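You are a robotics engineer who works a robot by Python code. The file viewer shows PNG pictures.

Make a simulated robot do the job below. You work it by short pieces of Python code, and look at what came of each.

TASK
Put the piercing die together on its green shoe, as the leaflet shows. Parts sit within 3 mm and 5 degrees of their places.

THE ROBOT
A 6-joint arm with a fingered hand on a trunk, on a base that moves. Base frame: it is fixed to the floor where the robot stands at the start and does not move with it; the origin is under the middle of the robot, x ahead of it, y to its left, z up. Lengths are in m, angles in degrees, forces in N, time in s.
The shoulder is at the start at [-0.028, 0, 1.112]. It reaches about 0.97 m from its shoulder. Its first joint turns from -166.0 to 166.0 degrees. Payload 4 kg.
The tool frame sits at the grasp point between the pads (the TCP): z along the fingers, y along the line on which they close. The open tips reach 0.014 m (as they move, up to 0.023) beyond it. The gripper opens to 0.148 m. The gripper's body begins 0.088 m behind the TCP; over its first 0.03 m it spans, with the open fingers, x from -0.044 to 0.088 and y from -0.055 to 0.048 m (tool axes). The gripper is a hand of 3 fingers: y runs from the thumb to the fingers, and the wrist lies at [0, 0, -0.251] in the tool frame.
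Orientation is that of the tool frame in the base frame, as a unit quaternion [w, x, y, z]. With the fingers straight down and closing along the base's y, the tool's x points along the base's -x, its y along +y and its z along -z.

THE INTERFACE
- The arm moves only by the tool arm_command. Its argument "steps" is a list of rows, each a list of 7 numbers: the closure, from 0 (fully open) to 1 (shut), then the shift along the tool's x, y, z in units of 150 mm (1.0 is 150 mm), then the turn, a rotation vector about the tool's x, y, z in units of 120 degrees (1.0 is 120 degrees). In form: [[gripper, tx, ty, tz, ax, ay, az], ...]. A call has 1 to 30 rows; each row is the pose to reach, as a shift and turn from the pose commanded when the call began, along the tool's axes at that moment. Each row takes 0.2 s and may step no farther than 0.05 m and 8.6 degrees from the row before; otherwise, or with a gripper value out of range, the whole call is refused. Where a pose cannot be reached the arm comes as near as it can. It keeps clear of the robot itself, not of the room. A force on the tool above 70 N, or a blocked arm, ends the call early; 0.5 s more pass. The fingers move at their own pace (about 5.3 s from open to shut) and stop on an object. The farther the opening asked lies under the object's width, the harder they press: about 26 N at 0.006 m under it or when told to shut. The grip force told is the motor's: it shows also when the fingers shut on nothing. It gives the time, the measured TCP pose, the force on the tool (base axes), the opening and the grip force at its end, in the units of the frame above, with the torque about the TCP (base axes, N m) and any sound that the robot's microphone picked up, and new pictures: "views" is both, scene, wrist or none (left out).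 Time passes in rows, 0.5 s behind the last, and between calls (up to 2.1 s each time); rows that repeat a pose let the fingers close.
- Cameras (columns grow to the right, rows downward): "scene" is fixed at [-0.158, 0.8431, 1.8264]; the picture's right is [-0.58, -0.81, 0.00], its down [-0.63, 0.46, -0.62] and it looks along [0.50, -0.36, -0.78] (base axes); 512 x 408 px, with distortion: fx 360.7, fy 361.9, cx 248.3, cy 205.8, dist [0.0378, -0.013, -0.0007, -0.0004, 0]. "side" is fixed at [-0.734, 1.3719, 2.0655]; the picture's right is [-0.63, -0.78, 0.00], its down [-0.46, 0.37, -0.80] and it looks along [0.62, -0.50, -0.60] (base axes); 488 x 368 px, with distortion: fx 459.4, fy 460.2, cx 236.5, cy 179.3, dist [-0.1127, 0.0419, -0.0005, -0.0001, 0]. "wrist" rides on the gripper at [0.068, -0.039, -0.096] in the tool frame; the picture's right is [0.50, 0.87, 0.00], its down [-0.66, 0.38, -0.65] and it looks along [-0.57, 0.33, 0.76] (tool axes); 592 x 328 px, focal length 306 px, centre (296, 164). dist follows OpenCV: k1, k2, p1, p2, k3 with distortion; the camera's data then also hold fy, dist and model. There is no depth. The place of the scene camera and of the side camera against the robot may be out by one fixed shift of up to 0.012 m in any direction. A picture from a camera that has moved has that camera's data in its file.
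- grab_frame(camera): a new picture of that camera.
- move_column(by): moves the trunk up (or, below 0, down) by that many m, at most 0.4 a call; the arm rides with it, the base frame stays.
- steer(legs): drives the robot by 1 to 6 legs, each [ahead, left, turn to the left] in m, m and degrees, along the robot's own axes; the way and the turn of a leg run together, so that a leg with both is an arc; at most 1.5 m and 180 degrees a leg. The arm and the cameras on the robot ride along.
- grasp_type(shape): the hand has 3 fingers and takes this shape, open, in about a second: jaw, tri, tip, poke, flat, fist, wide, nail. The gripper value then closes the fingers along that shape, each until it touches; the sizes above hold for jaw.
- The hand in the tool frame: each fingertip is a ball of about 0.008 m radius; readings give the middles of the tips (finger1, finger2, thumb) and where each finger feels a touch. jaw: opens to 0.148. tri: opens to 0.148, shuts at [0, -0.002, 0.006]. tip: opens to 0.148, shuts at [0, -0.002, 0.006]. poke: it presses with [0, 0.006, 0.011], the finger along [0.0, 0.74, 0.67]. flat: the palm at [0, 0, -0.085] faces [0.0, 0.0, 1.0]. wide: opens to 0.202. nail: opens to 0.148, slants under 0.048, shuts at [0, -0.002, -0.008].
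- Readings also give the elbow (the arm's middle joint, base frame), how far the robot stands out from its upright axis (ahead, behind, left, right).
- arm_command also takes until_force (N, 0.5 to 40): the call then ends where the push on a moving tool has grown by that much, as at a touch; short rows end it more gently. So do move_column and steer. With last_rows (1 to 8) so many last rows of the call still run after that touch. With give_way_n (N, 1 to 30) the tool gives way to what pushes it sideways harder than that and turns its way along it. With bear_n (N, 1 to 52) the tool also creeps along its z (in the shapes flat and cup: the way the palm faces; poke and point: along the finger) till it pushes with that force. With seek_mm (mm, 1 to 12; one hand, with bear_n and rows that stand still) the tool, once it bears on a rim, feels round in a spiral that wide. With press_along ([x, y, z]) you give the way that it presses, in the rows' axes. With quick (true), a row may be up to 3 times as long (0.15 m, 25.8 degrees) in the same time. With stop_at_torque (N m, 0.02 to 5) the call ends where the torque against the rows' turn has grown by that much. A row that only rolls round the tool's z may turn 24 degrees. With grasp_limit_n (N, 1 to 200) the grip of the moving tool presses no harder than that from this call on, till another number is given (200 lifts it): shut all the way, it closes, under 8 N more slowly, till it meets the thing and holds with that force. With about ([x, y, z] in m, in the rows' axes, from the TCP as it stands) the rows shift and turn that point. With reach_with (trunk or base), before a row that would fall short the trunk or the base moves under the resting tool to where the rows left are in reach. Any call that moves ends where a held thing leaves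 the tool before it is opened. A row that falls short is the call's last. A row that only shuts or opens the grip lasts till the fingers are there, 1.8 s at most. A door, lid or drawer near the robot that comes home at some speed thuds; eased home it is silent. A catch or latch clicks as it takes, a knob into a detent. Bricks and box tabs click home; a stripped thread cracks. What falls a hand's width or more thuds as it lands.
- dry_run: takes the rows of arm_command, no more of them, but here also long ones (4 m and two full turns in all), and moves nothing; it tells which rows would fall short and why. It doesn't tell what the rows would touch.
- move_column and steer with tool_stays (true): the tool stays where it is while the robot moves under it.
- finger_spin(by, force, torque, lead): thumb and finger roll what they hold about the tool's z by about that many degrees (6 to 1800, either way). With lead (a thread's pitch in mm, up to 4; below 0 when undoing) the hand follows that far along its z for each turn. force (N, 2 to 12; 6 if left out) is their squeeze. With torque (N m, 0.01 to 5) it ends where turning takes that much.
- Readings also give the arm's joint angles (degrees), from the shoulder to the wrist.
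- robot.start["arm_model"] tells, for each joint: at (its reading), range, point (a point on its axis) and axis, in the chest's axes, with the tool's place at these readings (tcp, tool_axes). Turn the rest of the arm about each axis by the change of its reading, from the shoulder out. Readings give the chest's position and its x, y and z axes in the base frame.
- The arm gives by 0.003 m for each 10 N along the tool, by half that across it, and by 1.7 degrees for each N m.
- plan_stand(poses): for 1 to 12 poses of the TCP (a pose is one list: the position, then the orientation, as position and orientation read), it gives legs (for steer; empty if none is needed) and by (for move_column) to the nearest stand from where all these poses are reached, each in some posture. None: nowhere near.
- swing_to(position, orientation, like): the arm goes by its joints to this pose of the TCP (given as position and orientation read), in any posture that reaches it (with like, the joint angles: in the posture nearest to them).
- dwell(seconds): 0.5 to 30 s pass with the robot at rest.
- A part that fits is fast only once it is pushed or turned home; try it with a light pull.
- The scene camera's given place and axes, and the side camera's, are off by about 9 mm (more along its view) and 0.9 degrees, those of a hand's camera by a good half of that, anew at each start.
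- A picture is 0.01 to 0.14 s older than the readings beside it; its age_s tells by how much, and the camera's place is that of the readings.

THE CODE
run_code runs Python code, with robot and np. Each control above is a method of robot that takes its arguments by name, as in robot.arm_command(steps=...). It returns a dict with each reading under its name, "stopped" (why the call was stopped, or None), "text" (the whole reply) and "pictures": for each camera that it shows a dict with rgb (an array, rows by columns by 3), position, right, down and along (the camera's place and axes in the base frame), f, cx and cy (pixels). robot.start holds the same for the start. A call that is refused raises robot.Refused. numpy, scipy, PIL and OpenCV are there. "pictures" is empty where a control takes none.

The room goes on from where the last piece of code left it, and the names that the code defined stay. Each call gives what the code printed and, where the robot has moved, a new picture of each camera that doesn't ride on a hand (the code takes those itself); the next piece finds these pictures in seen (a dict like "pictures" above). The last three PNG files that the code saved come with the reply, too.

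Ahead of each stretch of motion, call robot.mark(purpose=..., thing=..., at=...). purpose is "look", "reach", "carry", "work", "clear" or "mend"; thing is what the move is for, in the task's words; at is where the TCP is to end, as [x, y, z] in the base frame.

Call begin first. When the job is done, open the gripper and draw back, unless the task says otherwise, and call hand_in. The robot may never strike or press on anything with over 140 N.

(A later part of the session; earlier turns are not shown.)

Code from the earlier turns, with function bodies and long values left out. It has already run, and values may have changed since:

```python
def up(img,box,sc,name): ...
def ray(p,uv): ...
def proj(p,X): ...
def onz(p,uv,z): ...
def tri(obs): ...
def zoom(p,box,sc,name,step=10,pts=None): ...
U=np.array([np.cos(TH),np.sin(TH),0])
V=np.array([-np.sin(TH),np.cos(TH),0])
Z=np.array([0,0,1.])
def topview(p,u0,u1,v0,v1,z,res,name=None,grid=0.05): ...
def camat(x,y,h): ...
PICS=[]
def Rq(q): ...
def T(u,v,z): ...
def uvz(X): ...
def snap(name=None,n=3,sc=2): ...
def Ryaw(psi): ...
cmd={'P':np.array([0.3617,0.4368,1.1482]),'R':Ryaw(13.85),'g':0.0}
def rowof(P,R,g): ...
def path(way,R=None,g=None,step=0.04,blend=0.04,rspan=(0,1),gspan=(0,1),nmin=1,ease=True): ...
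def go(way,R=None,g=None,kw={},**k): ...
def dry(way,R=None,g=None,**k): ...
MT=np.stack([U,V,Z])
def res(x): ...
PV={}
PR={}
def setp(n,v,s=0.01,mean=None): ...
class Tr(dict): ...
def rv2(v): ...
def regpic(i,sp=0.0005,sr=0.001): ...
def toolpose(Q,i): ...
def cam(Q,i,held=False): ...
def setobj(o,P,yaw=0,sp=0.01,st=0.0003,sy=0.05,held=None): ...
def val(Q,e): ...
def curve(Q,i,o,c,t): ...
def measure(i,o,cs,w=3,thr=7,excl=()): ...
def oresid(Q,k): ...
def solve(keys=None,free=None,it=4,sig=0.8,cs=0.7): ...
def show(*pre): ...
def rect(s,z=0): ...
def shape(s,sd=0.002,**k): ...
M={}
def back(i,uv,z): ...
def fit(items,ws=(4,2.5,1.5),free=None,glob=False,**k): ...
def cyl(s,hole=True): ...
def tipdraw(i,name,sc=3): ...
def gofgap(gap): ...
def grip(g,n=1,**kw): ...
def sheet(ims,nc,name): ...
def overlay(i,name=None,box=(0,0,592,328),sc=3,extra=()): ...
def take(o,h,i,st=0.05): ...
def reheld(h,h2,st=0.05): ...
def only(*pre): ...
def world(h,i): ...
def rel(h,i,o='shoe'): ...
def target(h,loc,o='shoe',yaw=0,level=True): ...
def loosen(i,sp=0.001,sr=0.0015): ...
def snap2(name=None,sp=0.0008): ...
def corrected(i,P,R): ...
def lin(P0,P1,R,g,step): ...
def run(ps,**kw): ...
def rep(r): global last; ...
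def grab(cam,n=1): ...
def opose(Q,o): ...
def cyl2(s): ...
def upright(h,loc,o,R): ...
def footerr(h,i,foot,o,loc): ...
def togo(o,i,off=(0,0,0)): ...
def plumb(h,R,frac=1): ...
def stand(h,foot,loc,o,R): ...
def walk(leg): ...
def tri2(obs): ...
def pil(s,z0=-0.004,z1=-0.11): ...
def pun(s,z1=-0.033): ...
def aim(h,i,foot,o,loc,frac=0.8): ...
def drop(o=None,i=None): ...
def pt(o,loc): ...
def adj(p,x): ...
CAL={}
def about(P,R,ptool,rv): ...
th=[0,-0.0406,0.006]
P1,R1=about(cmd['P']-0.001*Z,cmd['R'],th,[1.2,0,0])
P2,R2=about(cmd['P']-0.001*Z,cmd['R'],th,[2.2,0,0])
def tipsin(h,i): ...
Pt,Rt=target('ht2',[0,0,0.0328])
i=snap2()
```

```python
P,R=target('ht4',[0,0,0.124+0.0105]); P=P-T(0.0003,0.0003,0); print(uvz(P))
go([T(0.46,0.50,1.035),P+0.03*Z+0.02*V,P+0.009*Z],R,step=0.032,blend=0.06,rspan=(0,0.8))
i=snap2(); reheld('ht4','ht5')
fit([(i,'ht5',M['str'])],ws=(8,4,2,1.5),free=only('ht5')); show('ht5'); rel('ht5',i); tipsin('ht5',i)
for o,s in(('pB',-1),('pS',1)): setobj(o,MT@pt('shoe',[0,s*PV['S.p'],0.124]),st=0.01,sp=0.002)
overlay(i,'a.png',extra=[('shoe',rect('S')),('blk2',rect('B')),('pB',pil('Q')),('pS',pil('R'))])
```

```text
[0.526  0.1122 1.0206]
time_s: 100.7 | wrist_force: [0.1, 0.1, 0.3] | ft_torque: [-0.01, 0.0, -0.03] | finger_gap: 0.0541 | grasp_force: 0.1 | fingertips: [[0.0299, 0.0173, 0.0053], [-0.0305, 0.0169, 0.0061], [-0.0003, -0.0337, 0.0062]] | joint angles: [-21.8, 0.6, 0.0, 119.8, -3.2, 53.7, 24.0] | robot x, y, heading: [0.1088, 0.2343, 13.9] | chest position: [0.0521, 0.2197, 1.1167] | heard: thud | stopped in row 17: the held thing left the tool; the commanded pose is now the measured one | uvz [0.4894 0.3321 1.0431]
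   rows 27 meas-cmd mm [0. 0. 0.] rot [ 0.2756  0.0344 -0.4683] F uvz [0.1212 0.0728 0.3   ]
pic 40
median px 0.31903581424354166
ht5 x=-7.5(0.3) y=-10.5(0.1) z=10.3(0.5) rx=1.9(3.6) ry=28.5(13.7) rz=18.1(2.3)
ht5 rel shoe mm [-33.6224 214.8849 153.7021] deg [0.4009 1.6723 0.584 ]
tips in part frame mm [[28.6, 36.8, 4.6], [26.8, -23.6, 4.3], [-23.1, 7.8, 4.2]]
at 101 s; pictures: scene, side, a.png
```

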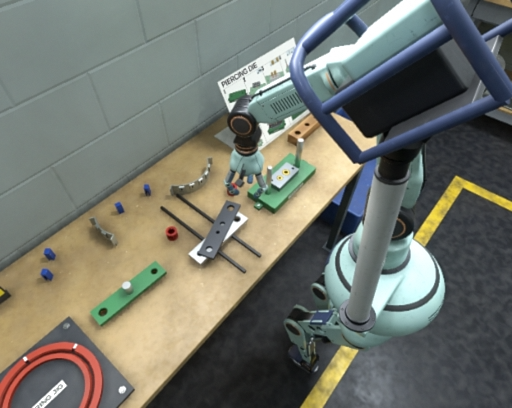

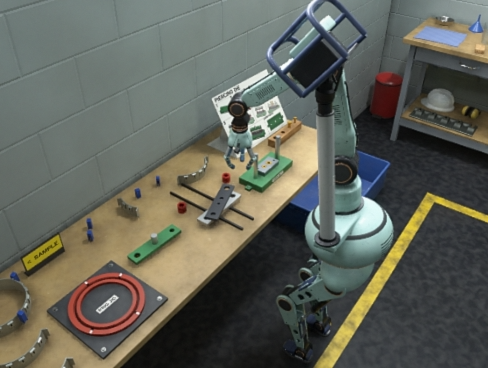

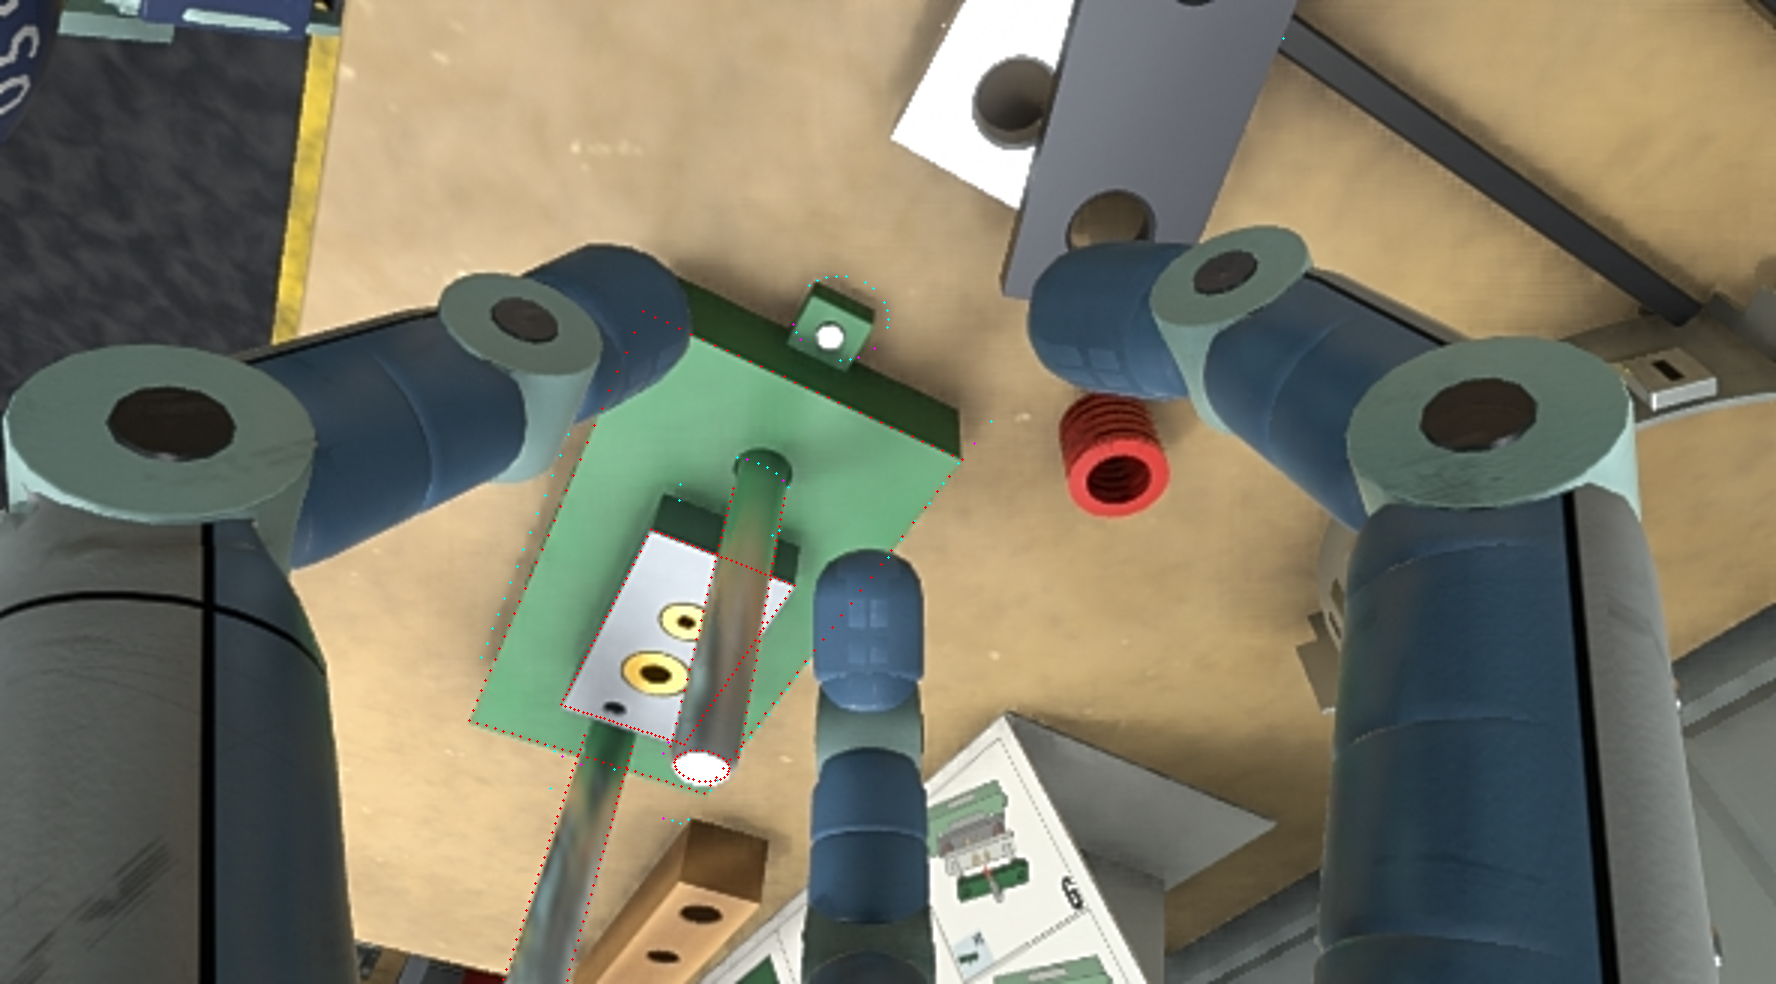

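```python
drop('ht5'); cmd['R']=PICS[40]['R']
S2=adj(grab('scene',4),CAL['scene']); D2=adj(grab('side',4),CAL['side'])
topview(S2,0.36,0.78,0.22,0.60,0.885,0.0004,'a.png',0.02)
zoom(D2,(160,160,280,240),10,'b.png')
overlay(40,'c.png',(280,0,592,130),5,extra=[('pp',M['pp'])])
```

```text
at 101 s; pictures: a.png, b.png, c.png
```

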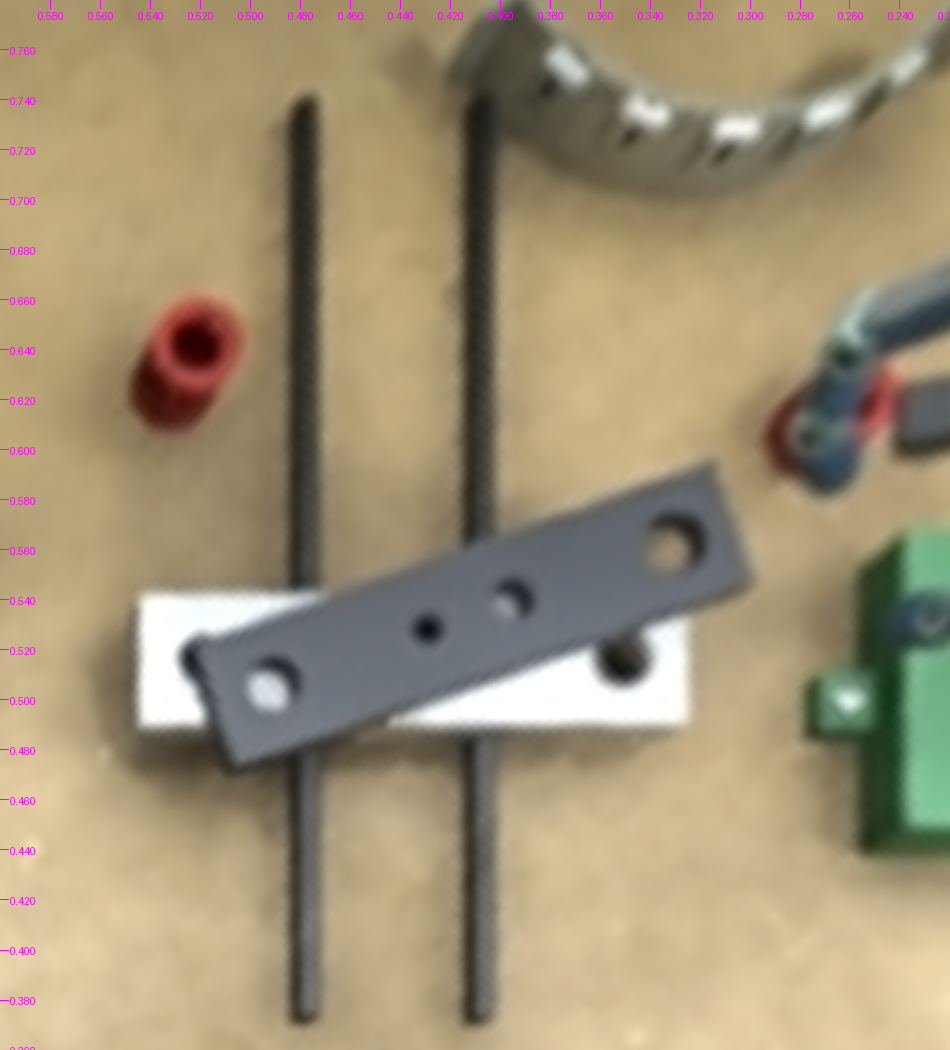

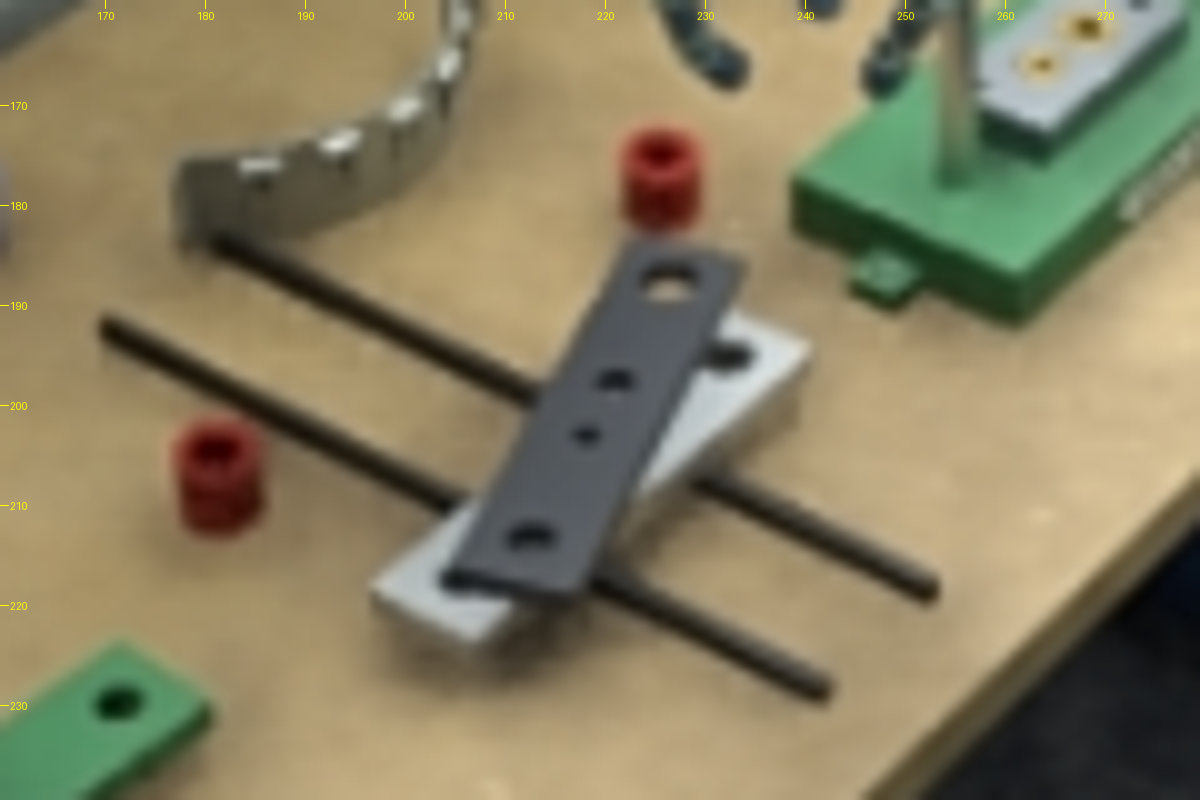

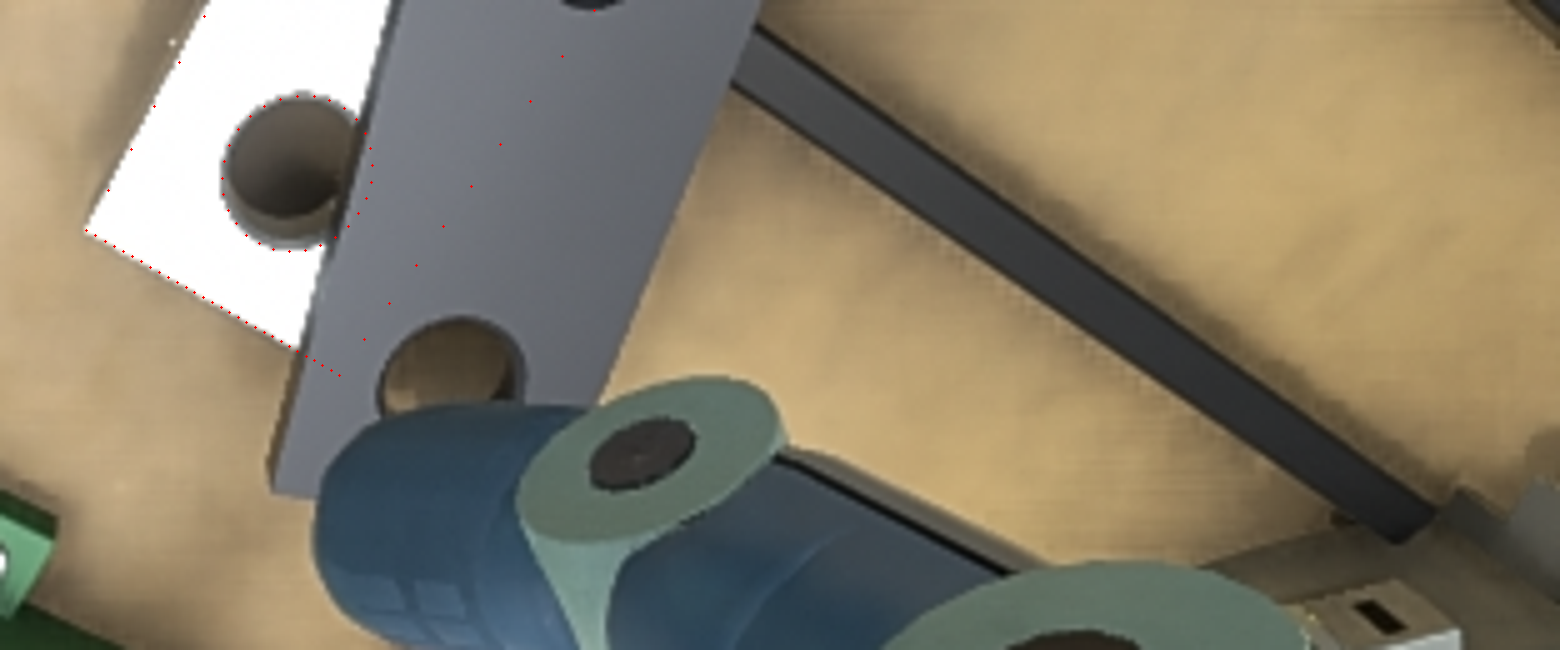

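```python
setobj('str3',[0.534,0.411,0.885],19.8); PR['str3.z']=(PV['pp.z']+0.0104,0.0007)
fit([(40,'shoe',rect('S')),(40,'blk2',rect('B')),(40,'pS',pil('R',-0.01)),(40,'pB',pil('Q',-0.01,-0.1))],ws=(3,2,1.5),free=only('c40','pS','pB'))
fit([(40,'str3',M['str'])],ws=(5,3,2,1.5),free=only('str3')); show('str3','pS','pB','c40')
setobj('rail',[0.55,0.43,0.8595],0.25); shape('L',d1=31,d2=39)
rl=[('line',-0.17,s+d,0,-0.07,s+d,0) for s in('','-') for d in('L.d1','L.d2')]
overlay(32,'b.png',(130,240,330,328),7,extra=[('rail',rl)])
P=pt('str3',[0.008,0,0.0053]); R=Ryaw(-76+np.degrees(PV['str3.rz']))
robot.mark(purpose='mend',thing='stripper plate',at=list(P))
go([P+0.08*Z,P+0.035*Z],R,gofgap(0.103),step=0.03,nmin=10,gspan=(0,0.9))
i=snap2()
fit([(i,'str3',M['str'])],ws=(6,3,2,1.5),free=only('str3',f'c{i}'),glob=True); show('str3',f'c{i}')
overlay(i,'a.png',extra=[('pp',rect('P')),('rail',[('line',-0.17,s+d,0,0.17,s+d,0) for s in('','-') for d in('L.d1','L.d2')])])
```

```text
median px 0.1649522247049309
median px 0.10024338859954646
str3 x=534.6(0.5) y=410.1(0.3) z=884.6(0.6) rx=-0.0(0.3) ry=-0.0(0.3) rz=341.8(5.1)
pS x=512.6(0.4) y=194.5(1.3) z=1004.1(0.9) rx=-3.1(9.2) ry=-1.2(3.9) rz=0.0(50.0)
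pB x=513.9(0.4) y=23.5(1.9) z=1004.1(2.0) rx=-1.5(9.9) ry=-0.6(5.4) rz=-0.0(50.0)
c40 x=-0.0(0.3) rx=1.9(1.0) y=-0.6(0.3) ry=-0.1(1.2) z=-0.9(0.4) rz=-1.2(1.0)
time_s: 103.2 | wrist_force: [-1.1, 0.1, -0.3] | ft_torque: [-0.01, 0.0, -0.04] | finger_gap: 0.098 | grasp_force: 0.1 | fingertips: [[0.0502, 0.029, 0.006], [-0.05, 0.0284, 0.0066], [-0.0003, -0.0581, 0.0062]] | joint angles: [-28.3, 21.6, 0.0, 112.2, -6.0, 39.2, 13.5] | robot x, y, heading: [0.1088, 0.2344, 13.9] | chest position: [0.0522, 0.22, 1.1167] | uvz [0.5415 0.4142 0.926 ]
   rows 10 meas-cmd mm [-0.6416  1.4418  1.1487] rot [ 0.0691  0.2467 -0.302 ] F uvz [-1.0431  0.3631 -0.3   ]
pic 41
median px 0.12859932238740646
str3 x=534.6(0.2) y=410.2(0.2) z=884.8(0.5) rx=-0.0(0.3) ry=-0.0(0.3) rz=340.7(1.6)
c41 x=-0.4(0.3) rx=0.4(1.1) y=-0.3(0.2) ry=0.2(1.3) z=-0.6(0.5) rz=-0.0(1.3)
at 103 s; pictures: scene, side, b.png, a.png
```

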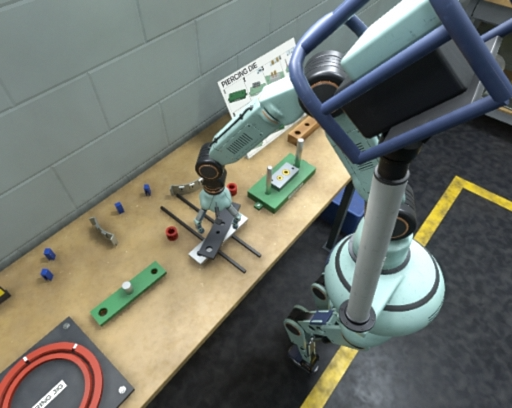

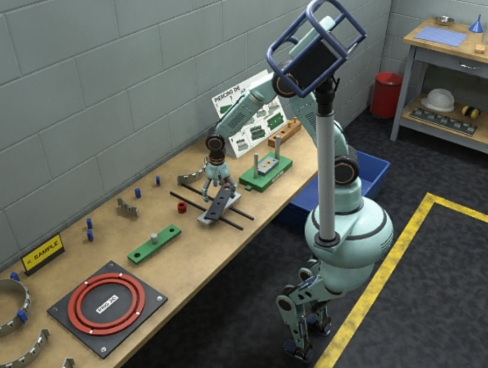

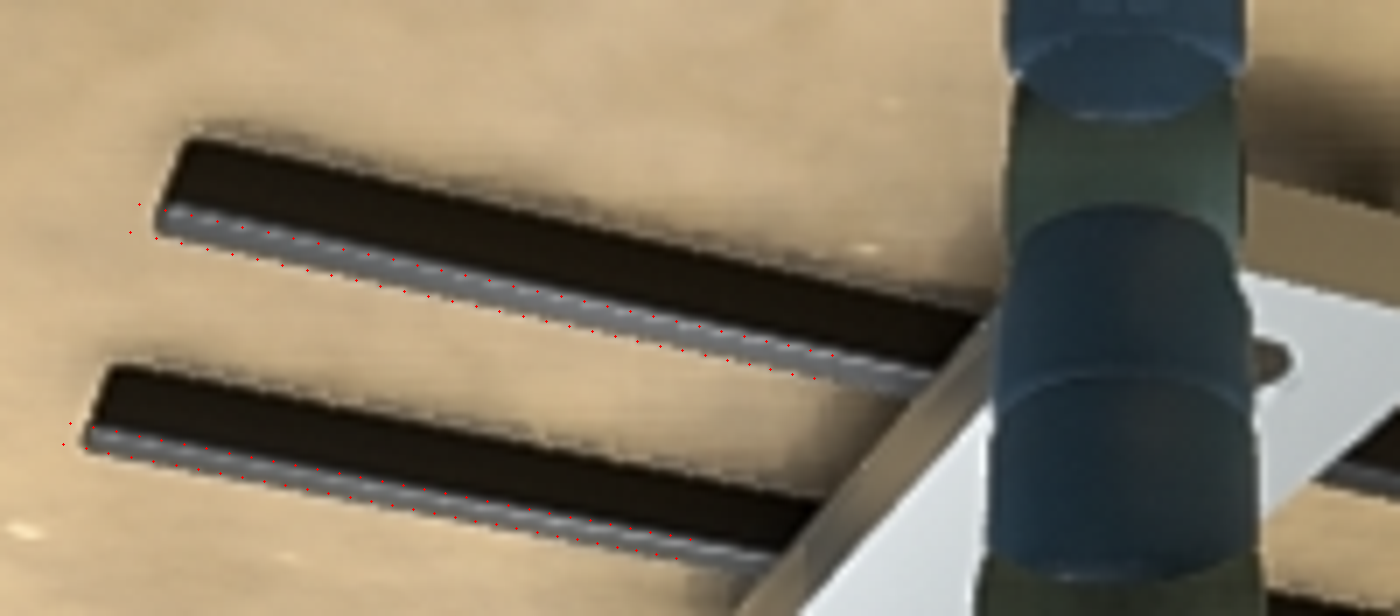

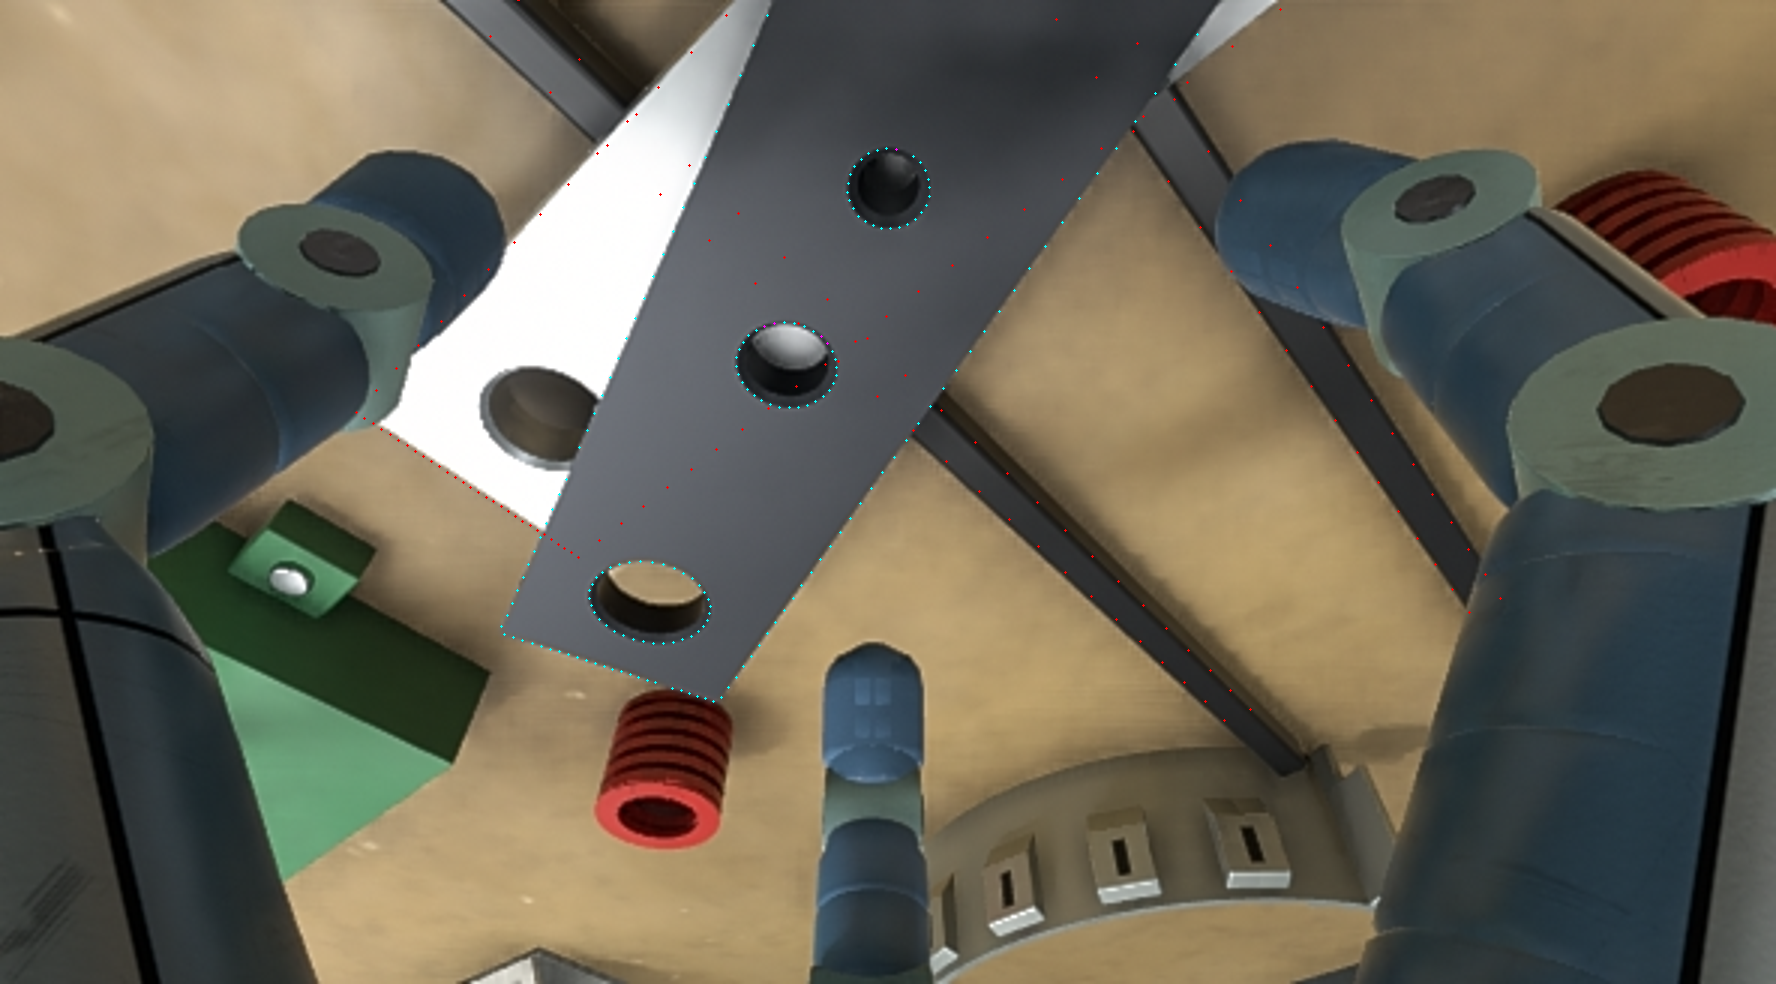

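```python
P=cmd['P']+togo('str3',41,(0.008,0.001,0.0052))
r=run(path([P],step=0.014))
r=grip(gofgap(0.067),1,grasp_limit_n=24)
th=[0,-0.042,0.006]
P1,R1=about(cmd['P']-0.0012*Z,cmd['R'],th,[2,0,0]); P2,R2=about(cmd['P']-0.0015*Z,cmd['R'],th,[3.2,0,0])
r=run([(P1,R1,cmd['g'])]+[(P2,R2,gofgap(0.053))]*3)
i=snap2(); take('str3','ht6',i)
fit([(i,'ht6',M['str'])],ws=(12,8,4,2,1.5),free=only('ht6')); show('ht6'); rel('ht6',i,'str3'); tipsin('ht6',i)
overlay(i,'a.png',extra=[('pp',rect('P'))])
```

```text
to go mm [ -0.2724   1.1731 -34.7564]
time_s: 104.4 | wrist_force: [-0.1, 0.1, 0.2] | ft_torque: [0.01, 0.0, -0.01] | finger_gap: 0.0981 | grasp_force: 0.1 | fingertips: [[0.0502, 0.029, 0.006], [-0.05, 0.0284, 0.0066], [-0.0003, -0.0581, 0.0062]] | joint angles: [-28.1, 25.7, 0.0, 112.8, -6.7, 34.5, 13.5] | robot x, y, heading: [0.1088, 0.2344, 13.9] | chest position: [0.0521, 0.22, 1.1167] | uvz [0.543  0.4146 0.8885]
   rows 4 meas-cmd mm [ 1.1828  0.7062 -1.595 ] rot [-0.0079  0.1619  0.0551] F uvz [-0.0728  0.1212  0.2   ]
time_s: 105.7 | wrist_force: [-2.2, -1.4, 0.6] | mean force: [-0.89, -0.32, 0.3] | ft_torque: [0.03, -0.02, 0.01] | finger_gap: 0.0606 | grasp_force: 0.7 | fingertips: [[0.0179, 0.0178, 0.0021], [-0.0186, 0.0165, 0.002], [-0.0003, -0.0455, 0.0059]] | touch: [[0.0182, 0.0126, 0.0019], [-0.019, 0.0106, 0.0024], [0.0001, -0.0394, 0.0061]] | joint angles: [-28.1, 25.7, 0.0, 112.9, -6.6, 34.6, 13.6] | robot x, y, heading: [0.1087, 0.2344, 13.9] | chest position: [0.0517, 0.2197, 1.1167] | uvz [0.5417 0.4132 0.8893]
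   rows 1 meas-cmd mm [-0.1988 -0.7014 -0.795 ] rot [-0.0158  0.3237 -0.0459] F uvz [-2.4733 -0.8262  0.6   ]
time_s: 107.0 | wrist_force: [-0.2, 0.9, 4.1] | mean force: [-1.07, 0.46, 4.24] | ft_torque: [-0.04, 0.07, -0.06] | finger_gap: 0.0575 | grasp_force: 23.9 | fingertips: [[0.0156, 0.0191, 0.0013], [-0.0165, 0.018, 0.0016], [-0.0003, -0.0431, 0.0057]] | touch: [[0.0148, 0.0143, 0.0029], [-0.0176, 0.0125, 0.0041], [0.0004, -0.039, 0.0061]] | joint angles: [-28.0, 27.4, 0.0, 109.9, -5.3, 38.6, 12.5] | robot x, y, heading: [0.1088, 0.2344, 13.9] | chest position: [0.0519, 0.2199, 1.1167] | uvz [0.5428 0.416  0.8874]
   rows 4 meas-cmd mm [0.6371 1.9254 1.1589] rot [ 0.0432 -0.2266 -0.0449] F uvz [0.0237 0.9217 4.1   ]
pic 42
median px 0.14434683820333996
ht6 x=0.5(0.1) y=-13.3(0.1) z=2.9(0.2) rx=-3.8(1.4) ry=-1.1(5.0) rz=-12.2(0.8)
ht6 rel str3 mm [-3.7783  1.5557  0.0486] deg [-0.2186 -0.0617 -0.7009]
tips in part frame mm [[32.2, 15.5, -0.1], [31.5, -16.6, -0.5], [-29.9, -1.1, -1.2]]
at 107 s; pictures: scene, side, a.png
```

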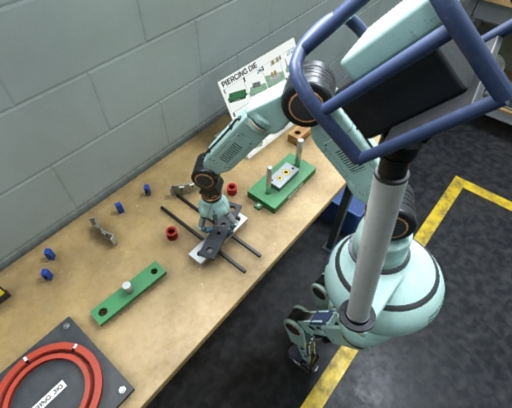

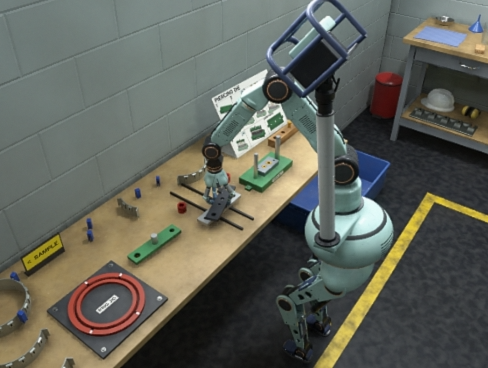

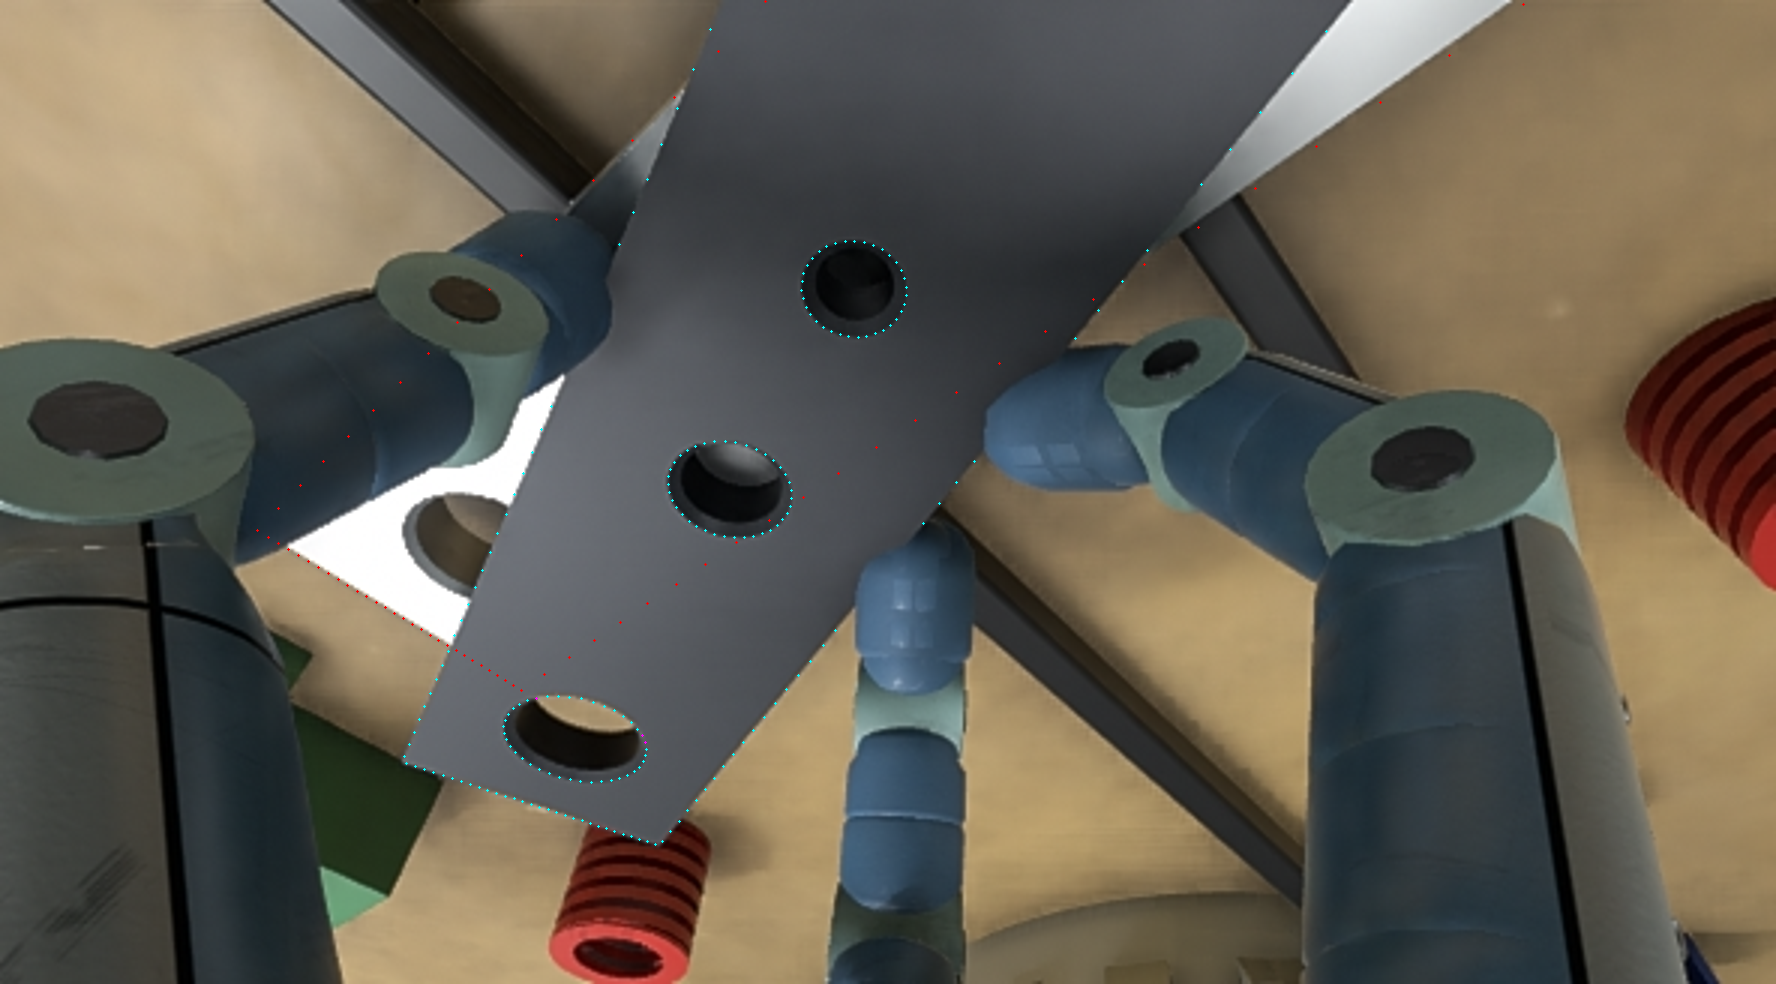

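```python
P,R=target('ht6',[-0.122,0,0.0104],'rail'); print(uvz(P))
robot.mark(purpose='mend',thing='stripper plate',at=list(P))
h=cmd['P'][2]+0.010
P1=cmd['P'].copy();P1[2]=h;P2=P.copy();P2[2]=h
go([P1,P2,P+0.0005*Z],R,step=0.016,blend=0.008,rspan=(0.08,0.7))
i=snap2(); reheld('ht6','ht7')
fit([(i,'ht7',M['str'])],ws=(10,8,4,2,1.5),free=only('ht7')); show('ht7'); rel('ht7',i,'rail'); tipsin('ht7',i)
overlay(i,'a.png',extra=[('pp',rect('P'))])
```

```text
[0.4414 0.4292 0.8721]
time_s: 109.6 | wrist_force: [-0.2, 1.1, -3.2] | ft_torque: [0.01, -0.18, -0.04] | finger_gap: 0.0595 | grasp_force: 24.6 | fingertips: [[0.0159, 0.016, 0.0022], [-0.0195, 0.0157, 0.0028], [0.0003, -0.0464, 0.0069]] | touch: [[0.016, 0.0107, 0.0051], [-0.0184, 0.0101, 0.0054], [0.0003, -0.0414, 0.0049]] | joint angles: [-35.9, 22.0, 0.0, 126.3, -6.4, 27.4, 40.4] | robot x, y, heading: [0.1087, 0.2344, 13.9] | chest position: [0.0518, 0.2201, 1.1168] | uvz [0.4411 0.4307 0.8754]
   rows 11 meas-cmd mm [-0.3346  1.4748  2.8451] rot [ 0.1811 -0.036  -0.0405] F uvz [ 0.0721  1.1157 -3.2   ]
pic 43
median px 0.10991849262656289
ht7 x=0.4(0.1) y=-16.2(0.0) z=3.6(0.2) rx=-1.3(1.4) ry=4.6(4.8) rz=-7.6(0.8)
ht7 rel rail mm [-124.6818    0.2724   12.0976] deg [ 0.      0.1375 -0.3997]
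tips in part frame mm [[31.9, 16.1, -0.2], [32.3, -19.2, -0.9], [-30.3, -0.6, -1.9]]
at 110 s; pictures: scene, side, a.png
```

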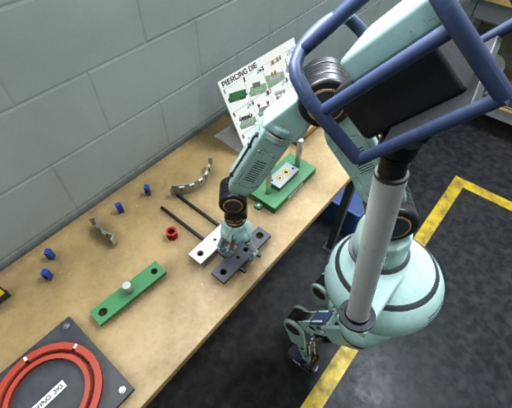

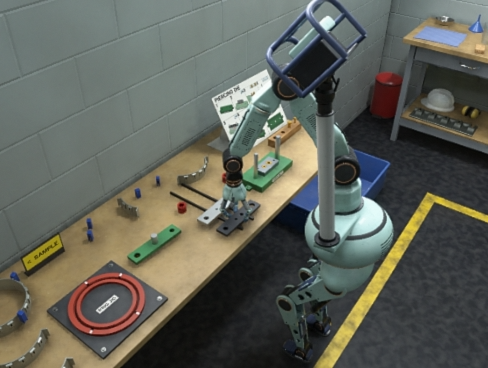

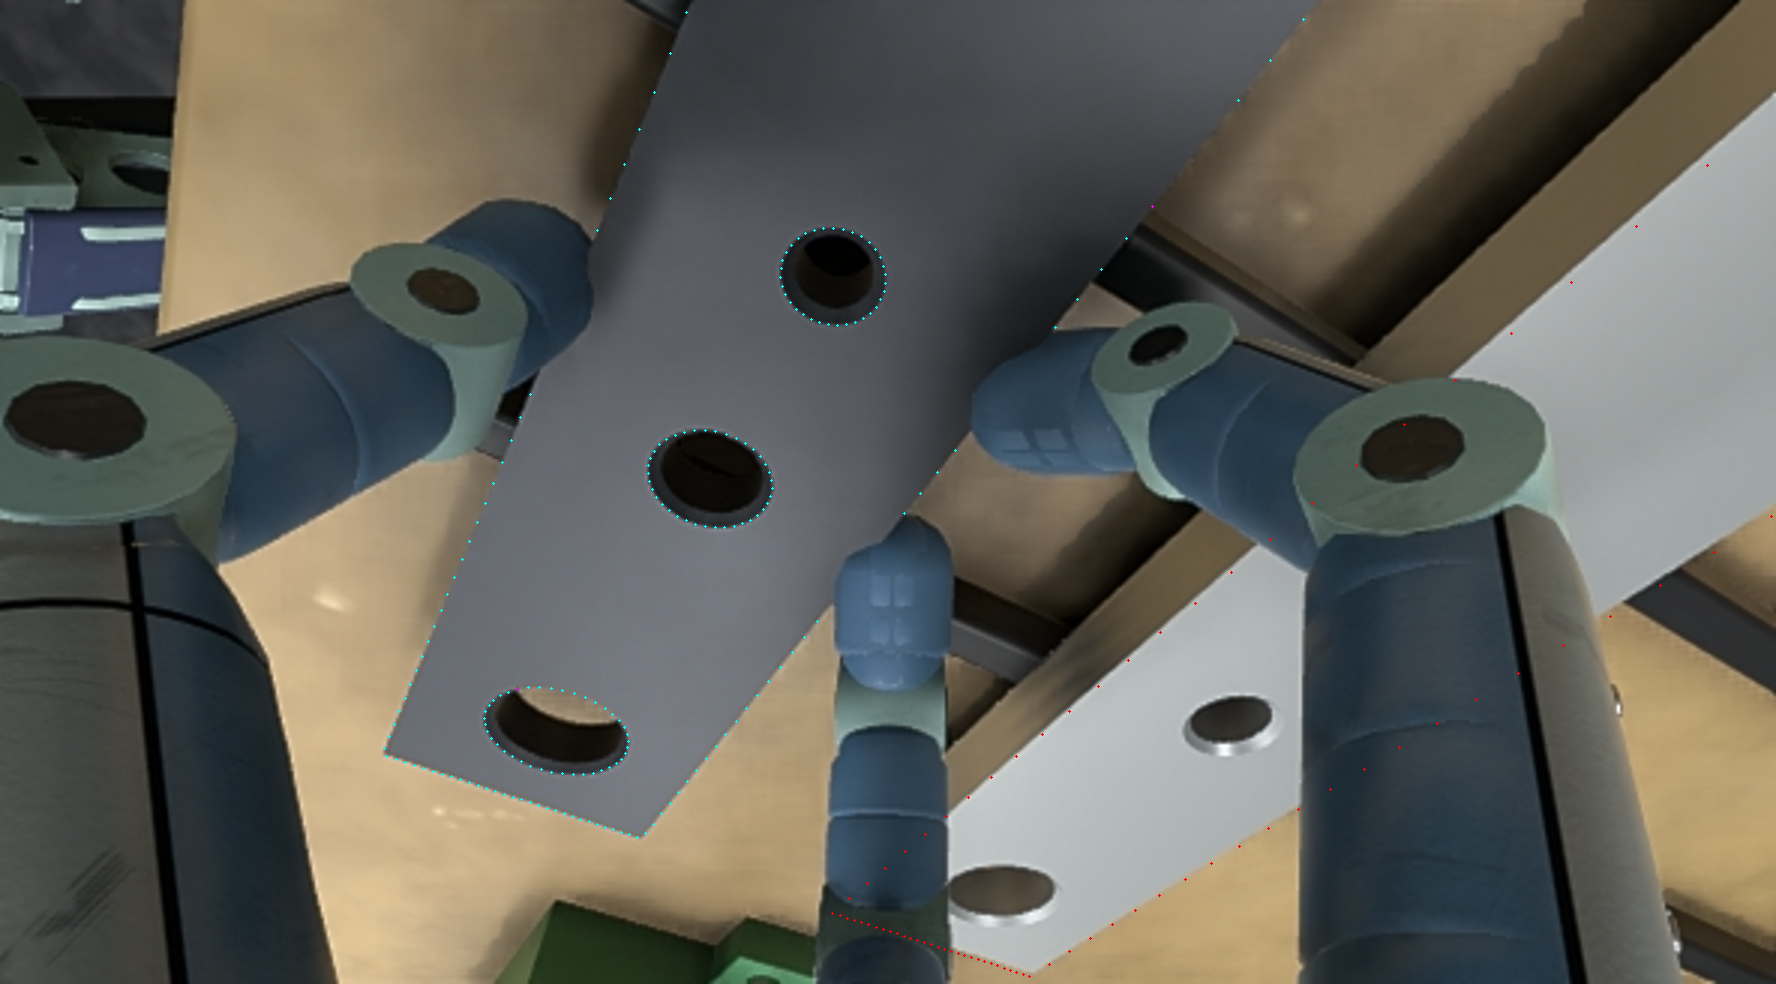

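```python
P=cmd['P']-0.005*Z
r=run([(cmd['P'],cmd['R'],cmd['g'])]+lin(cmd['P'],P,cmd['R'],cmd['g'],0.002),grasp_limit_n=4)
i=snap2(); reheld('ht7','ht8'); PV['ht8.z']-=0.8745-r['position'][2]
fit([(i,'ht8',M['str'])],ws=(10,8,4,2,1.5),free=only('ht8')); show('ht8'); rel('ht8',i,'rail'); tipsin('ht8',i)
overlay(i,'a.png')
```

```text
time_s: 110.8 | wrist_force: [-5.0, -0.5, 10.4] | ft_torque: [-0.09, 0.07, -0.06] | finger_gap: 0.0645 | grasp_force: 4.5 | fingertips: [[0.0255, 0.0178, 0.0038], [-0.0265, 0.0165, 0.004], [0.0003, -0.0464, 0.0069]] | touch: [[0.0265, 0.0134, 0.0063], [-0.0298, 0.0133, 0.007], [0.0007, -0.0407, 0.0056]] | joint angles: [-35.9, 22.4, 0.0, 126.0, -6.0, 27.8, 40.2] | robot x, y, heading: [0.1087, 0.2344, 13.9] | chest position: [0.0534, 0.2198, 1.1161] | uvz [0.441  0.43   0.8738]
   rows 4 meas-cmd mm [-0.4069  0.7714  6.2451] rot [-0.1778  0.4107 -0.121 ] F uvz [-4.9724  0.7245 10.4   ]
pic 44
median px 0.104767898496997
ht8 x=0.4(0.1) y=-15.3(0.0) z=2.3(0.2) rx=2.4(1.3) ry=-5.6(4.7) rz=2.0(0.8)
ht8 rel rail mm [-124.0682   -0.5072   12.6225] deg [-0.0948  0.2316 -0.3827]
tips in part frame mm [[32.6, 25.7, -3.2], [32.2, -26.3, -3.5], [-31.3, -0.6, -2.9]]
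at 111 s; pictures: scene, side, a.png
```

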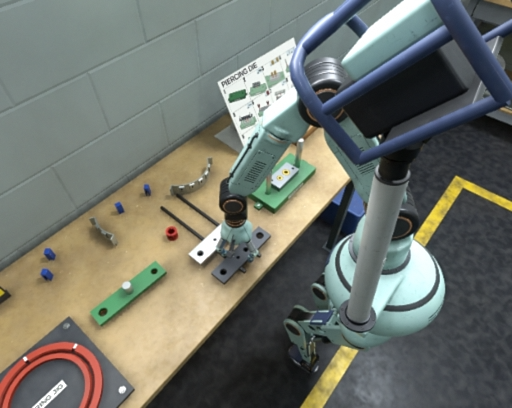

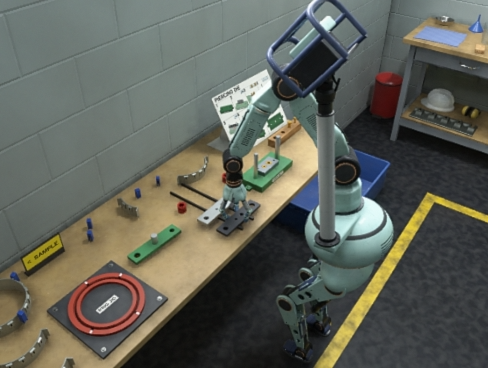

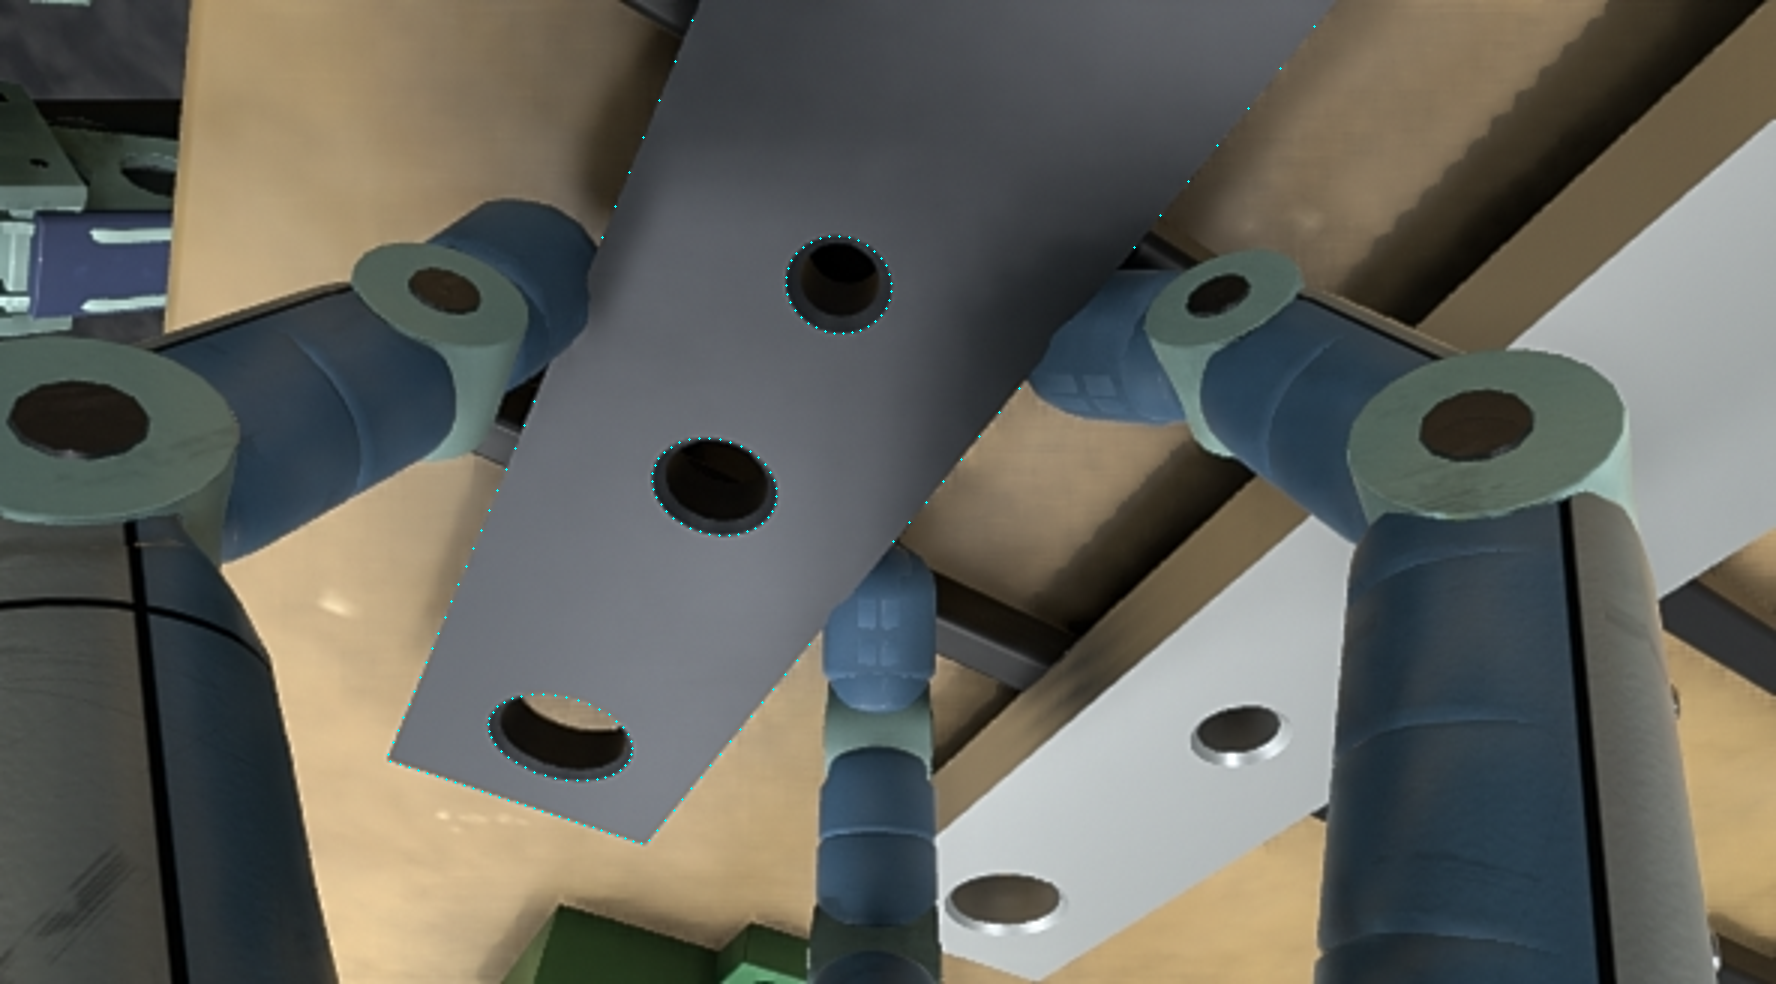

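```python
P=cmd['P']-0.002*Z-0.001*U*0
r=run([(P,cmd['R'],cmd['g']),(P,cmd['R'],gofgap(0.049)),(P,cmd['R'],gofgap(0.049))],grasp_limit_n=200)
i=snap2(); reheld('ht8','ht9')
fit([(i,'ht9',M['str'])],ws=(10,8,4,2,1.5),free=only('ht9')); show('ht9'); rel('ht9',i,'rail'); tipsin('ht9',i)
overlay(i,'a.png')
```

```text
time_s: 111.9 | wrist_force: [-1.9, 1.7, 10.3] | mean force: [-2.42, 1.25, 9.65] | ft_torque: [-0.1, 0.32, -0.1] | finger_gap: 0.0601 | grasp_force: 25.9 | fingertips: [[0.0174, 0.0166, 0.0013], [-0.0194, 0.0167, 0.0029], [-0.0006, -0.0447, 0.0059]] | touch: [[0.0181, 0.0122, 0.002], [-0.0207, 0.0116, 0.0031], [-0.0002, -0.0409, 0.006]] | joint angles: [-35.6, 22.7, 0.0, 125.8, -5.2, 27.9, 39.2] | robot x, y, heading: [0.1088, 0.2344, 13.9] | chest position: [0.0536, 0.2199, 1.1161] | uvz [0.4408 0.4313 0.8716]
   rows 3 meas-cmd mm [-0.6017  2.0567  6.0451] rot [-0.1384  0.7347 -0.0308] F uvz [-1.4323  2.1092 10.3   ]
pic 45
median px 0.12230938610395578
ht9 x=0.6(0.1) y=-15.6(0.0) z=0.7(0.2) rx=-1.2(1.3) ry=-9.4(4.6) rz=-0.4(0.8)
ht9 rel rail mm [-124.7721    0.7592   12.6152] deg [-0.021   0.1235 -0.3892]
tips in part frame mm [[31.8, 17.3, -2.7], [32.4, -19.4, -4.4], [-29.4, -1.7, -3.4]]
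at 112 s; pictures: scene, side, a.png
```

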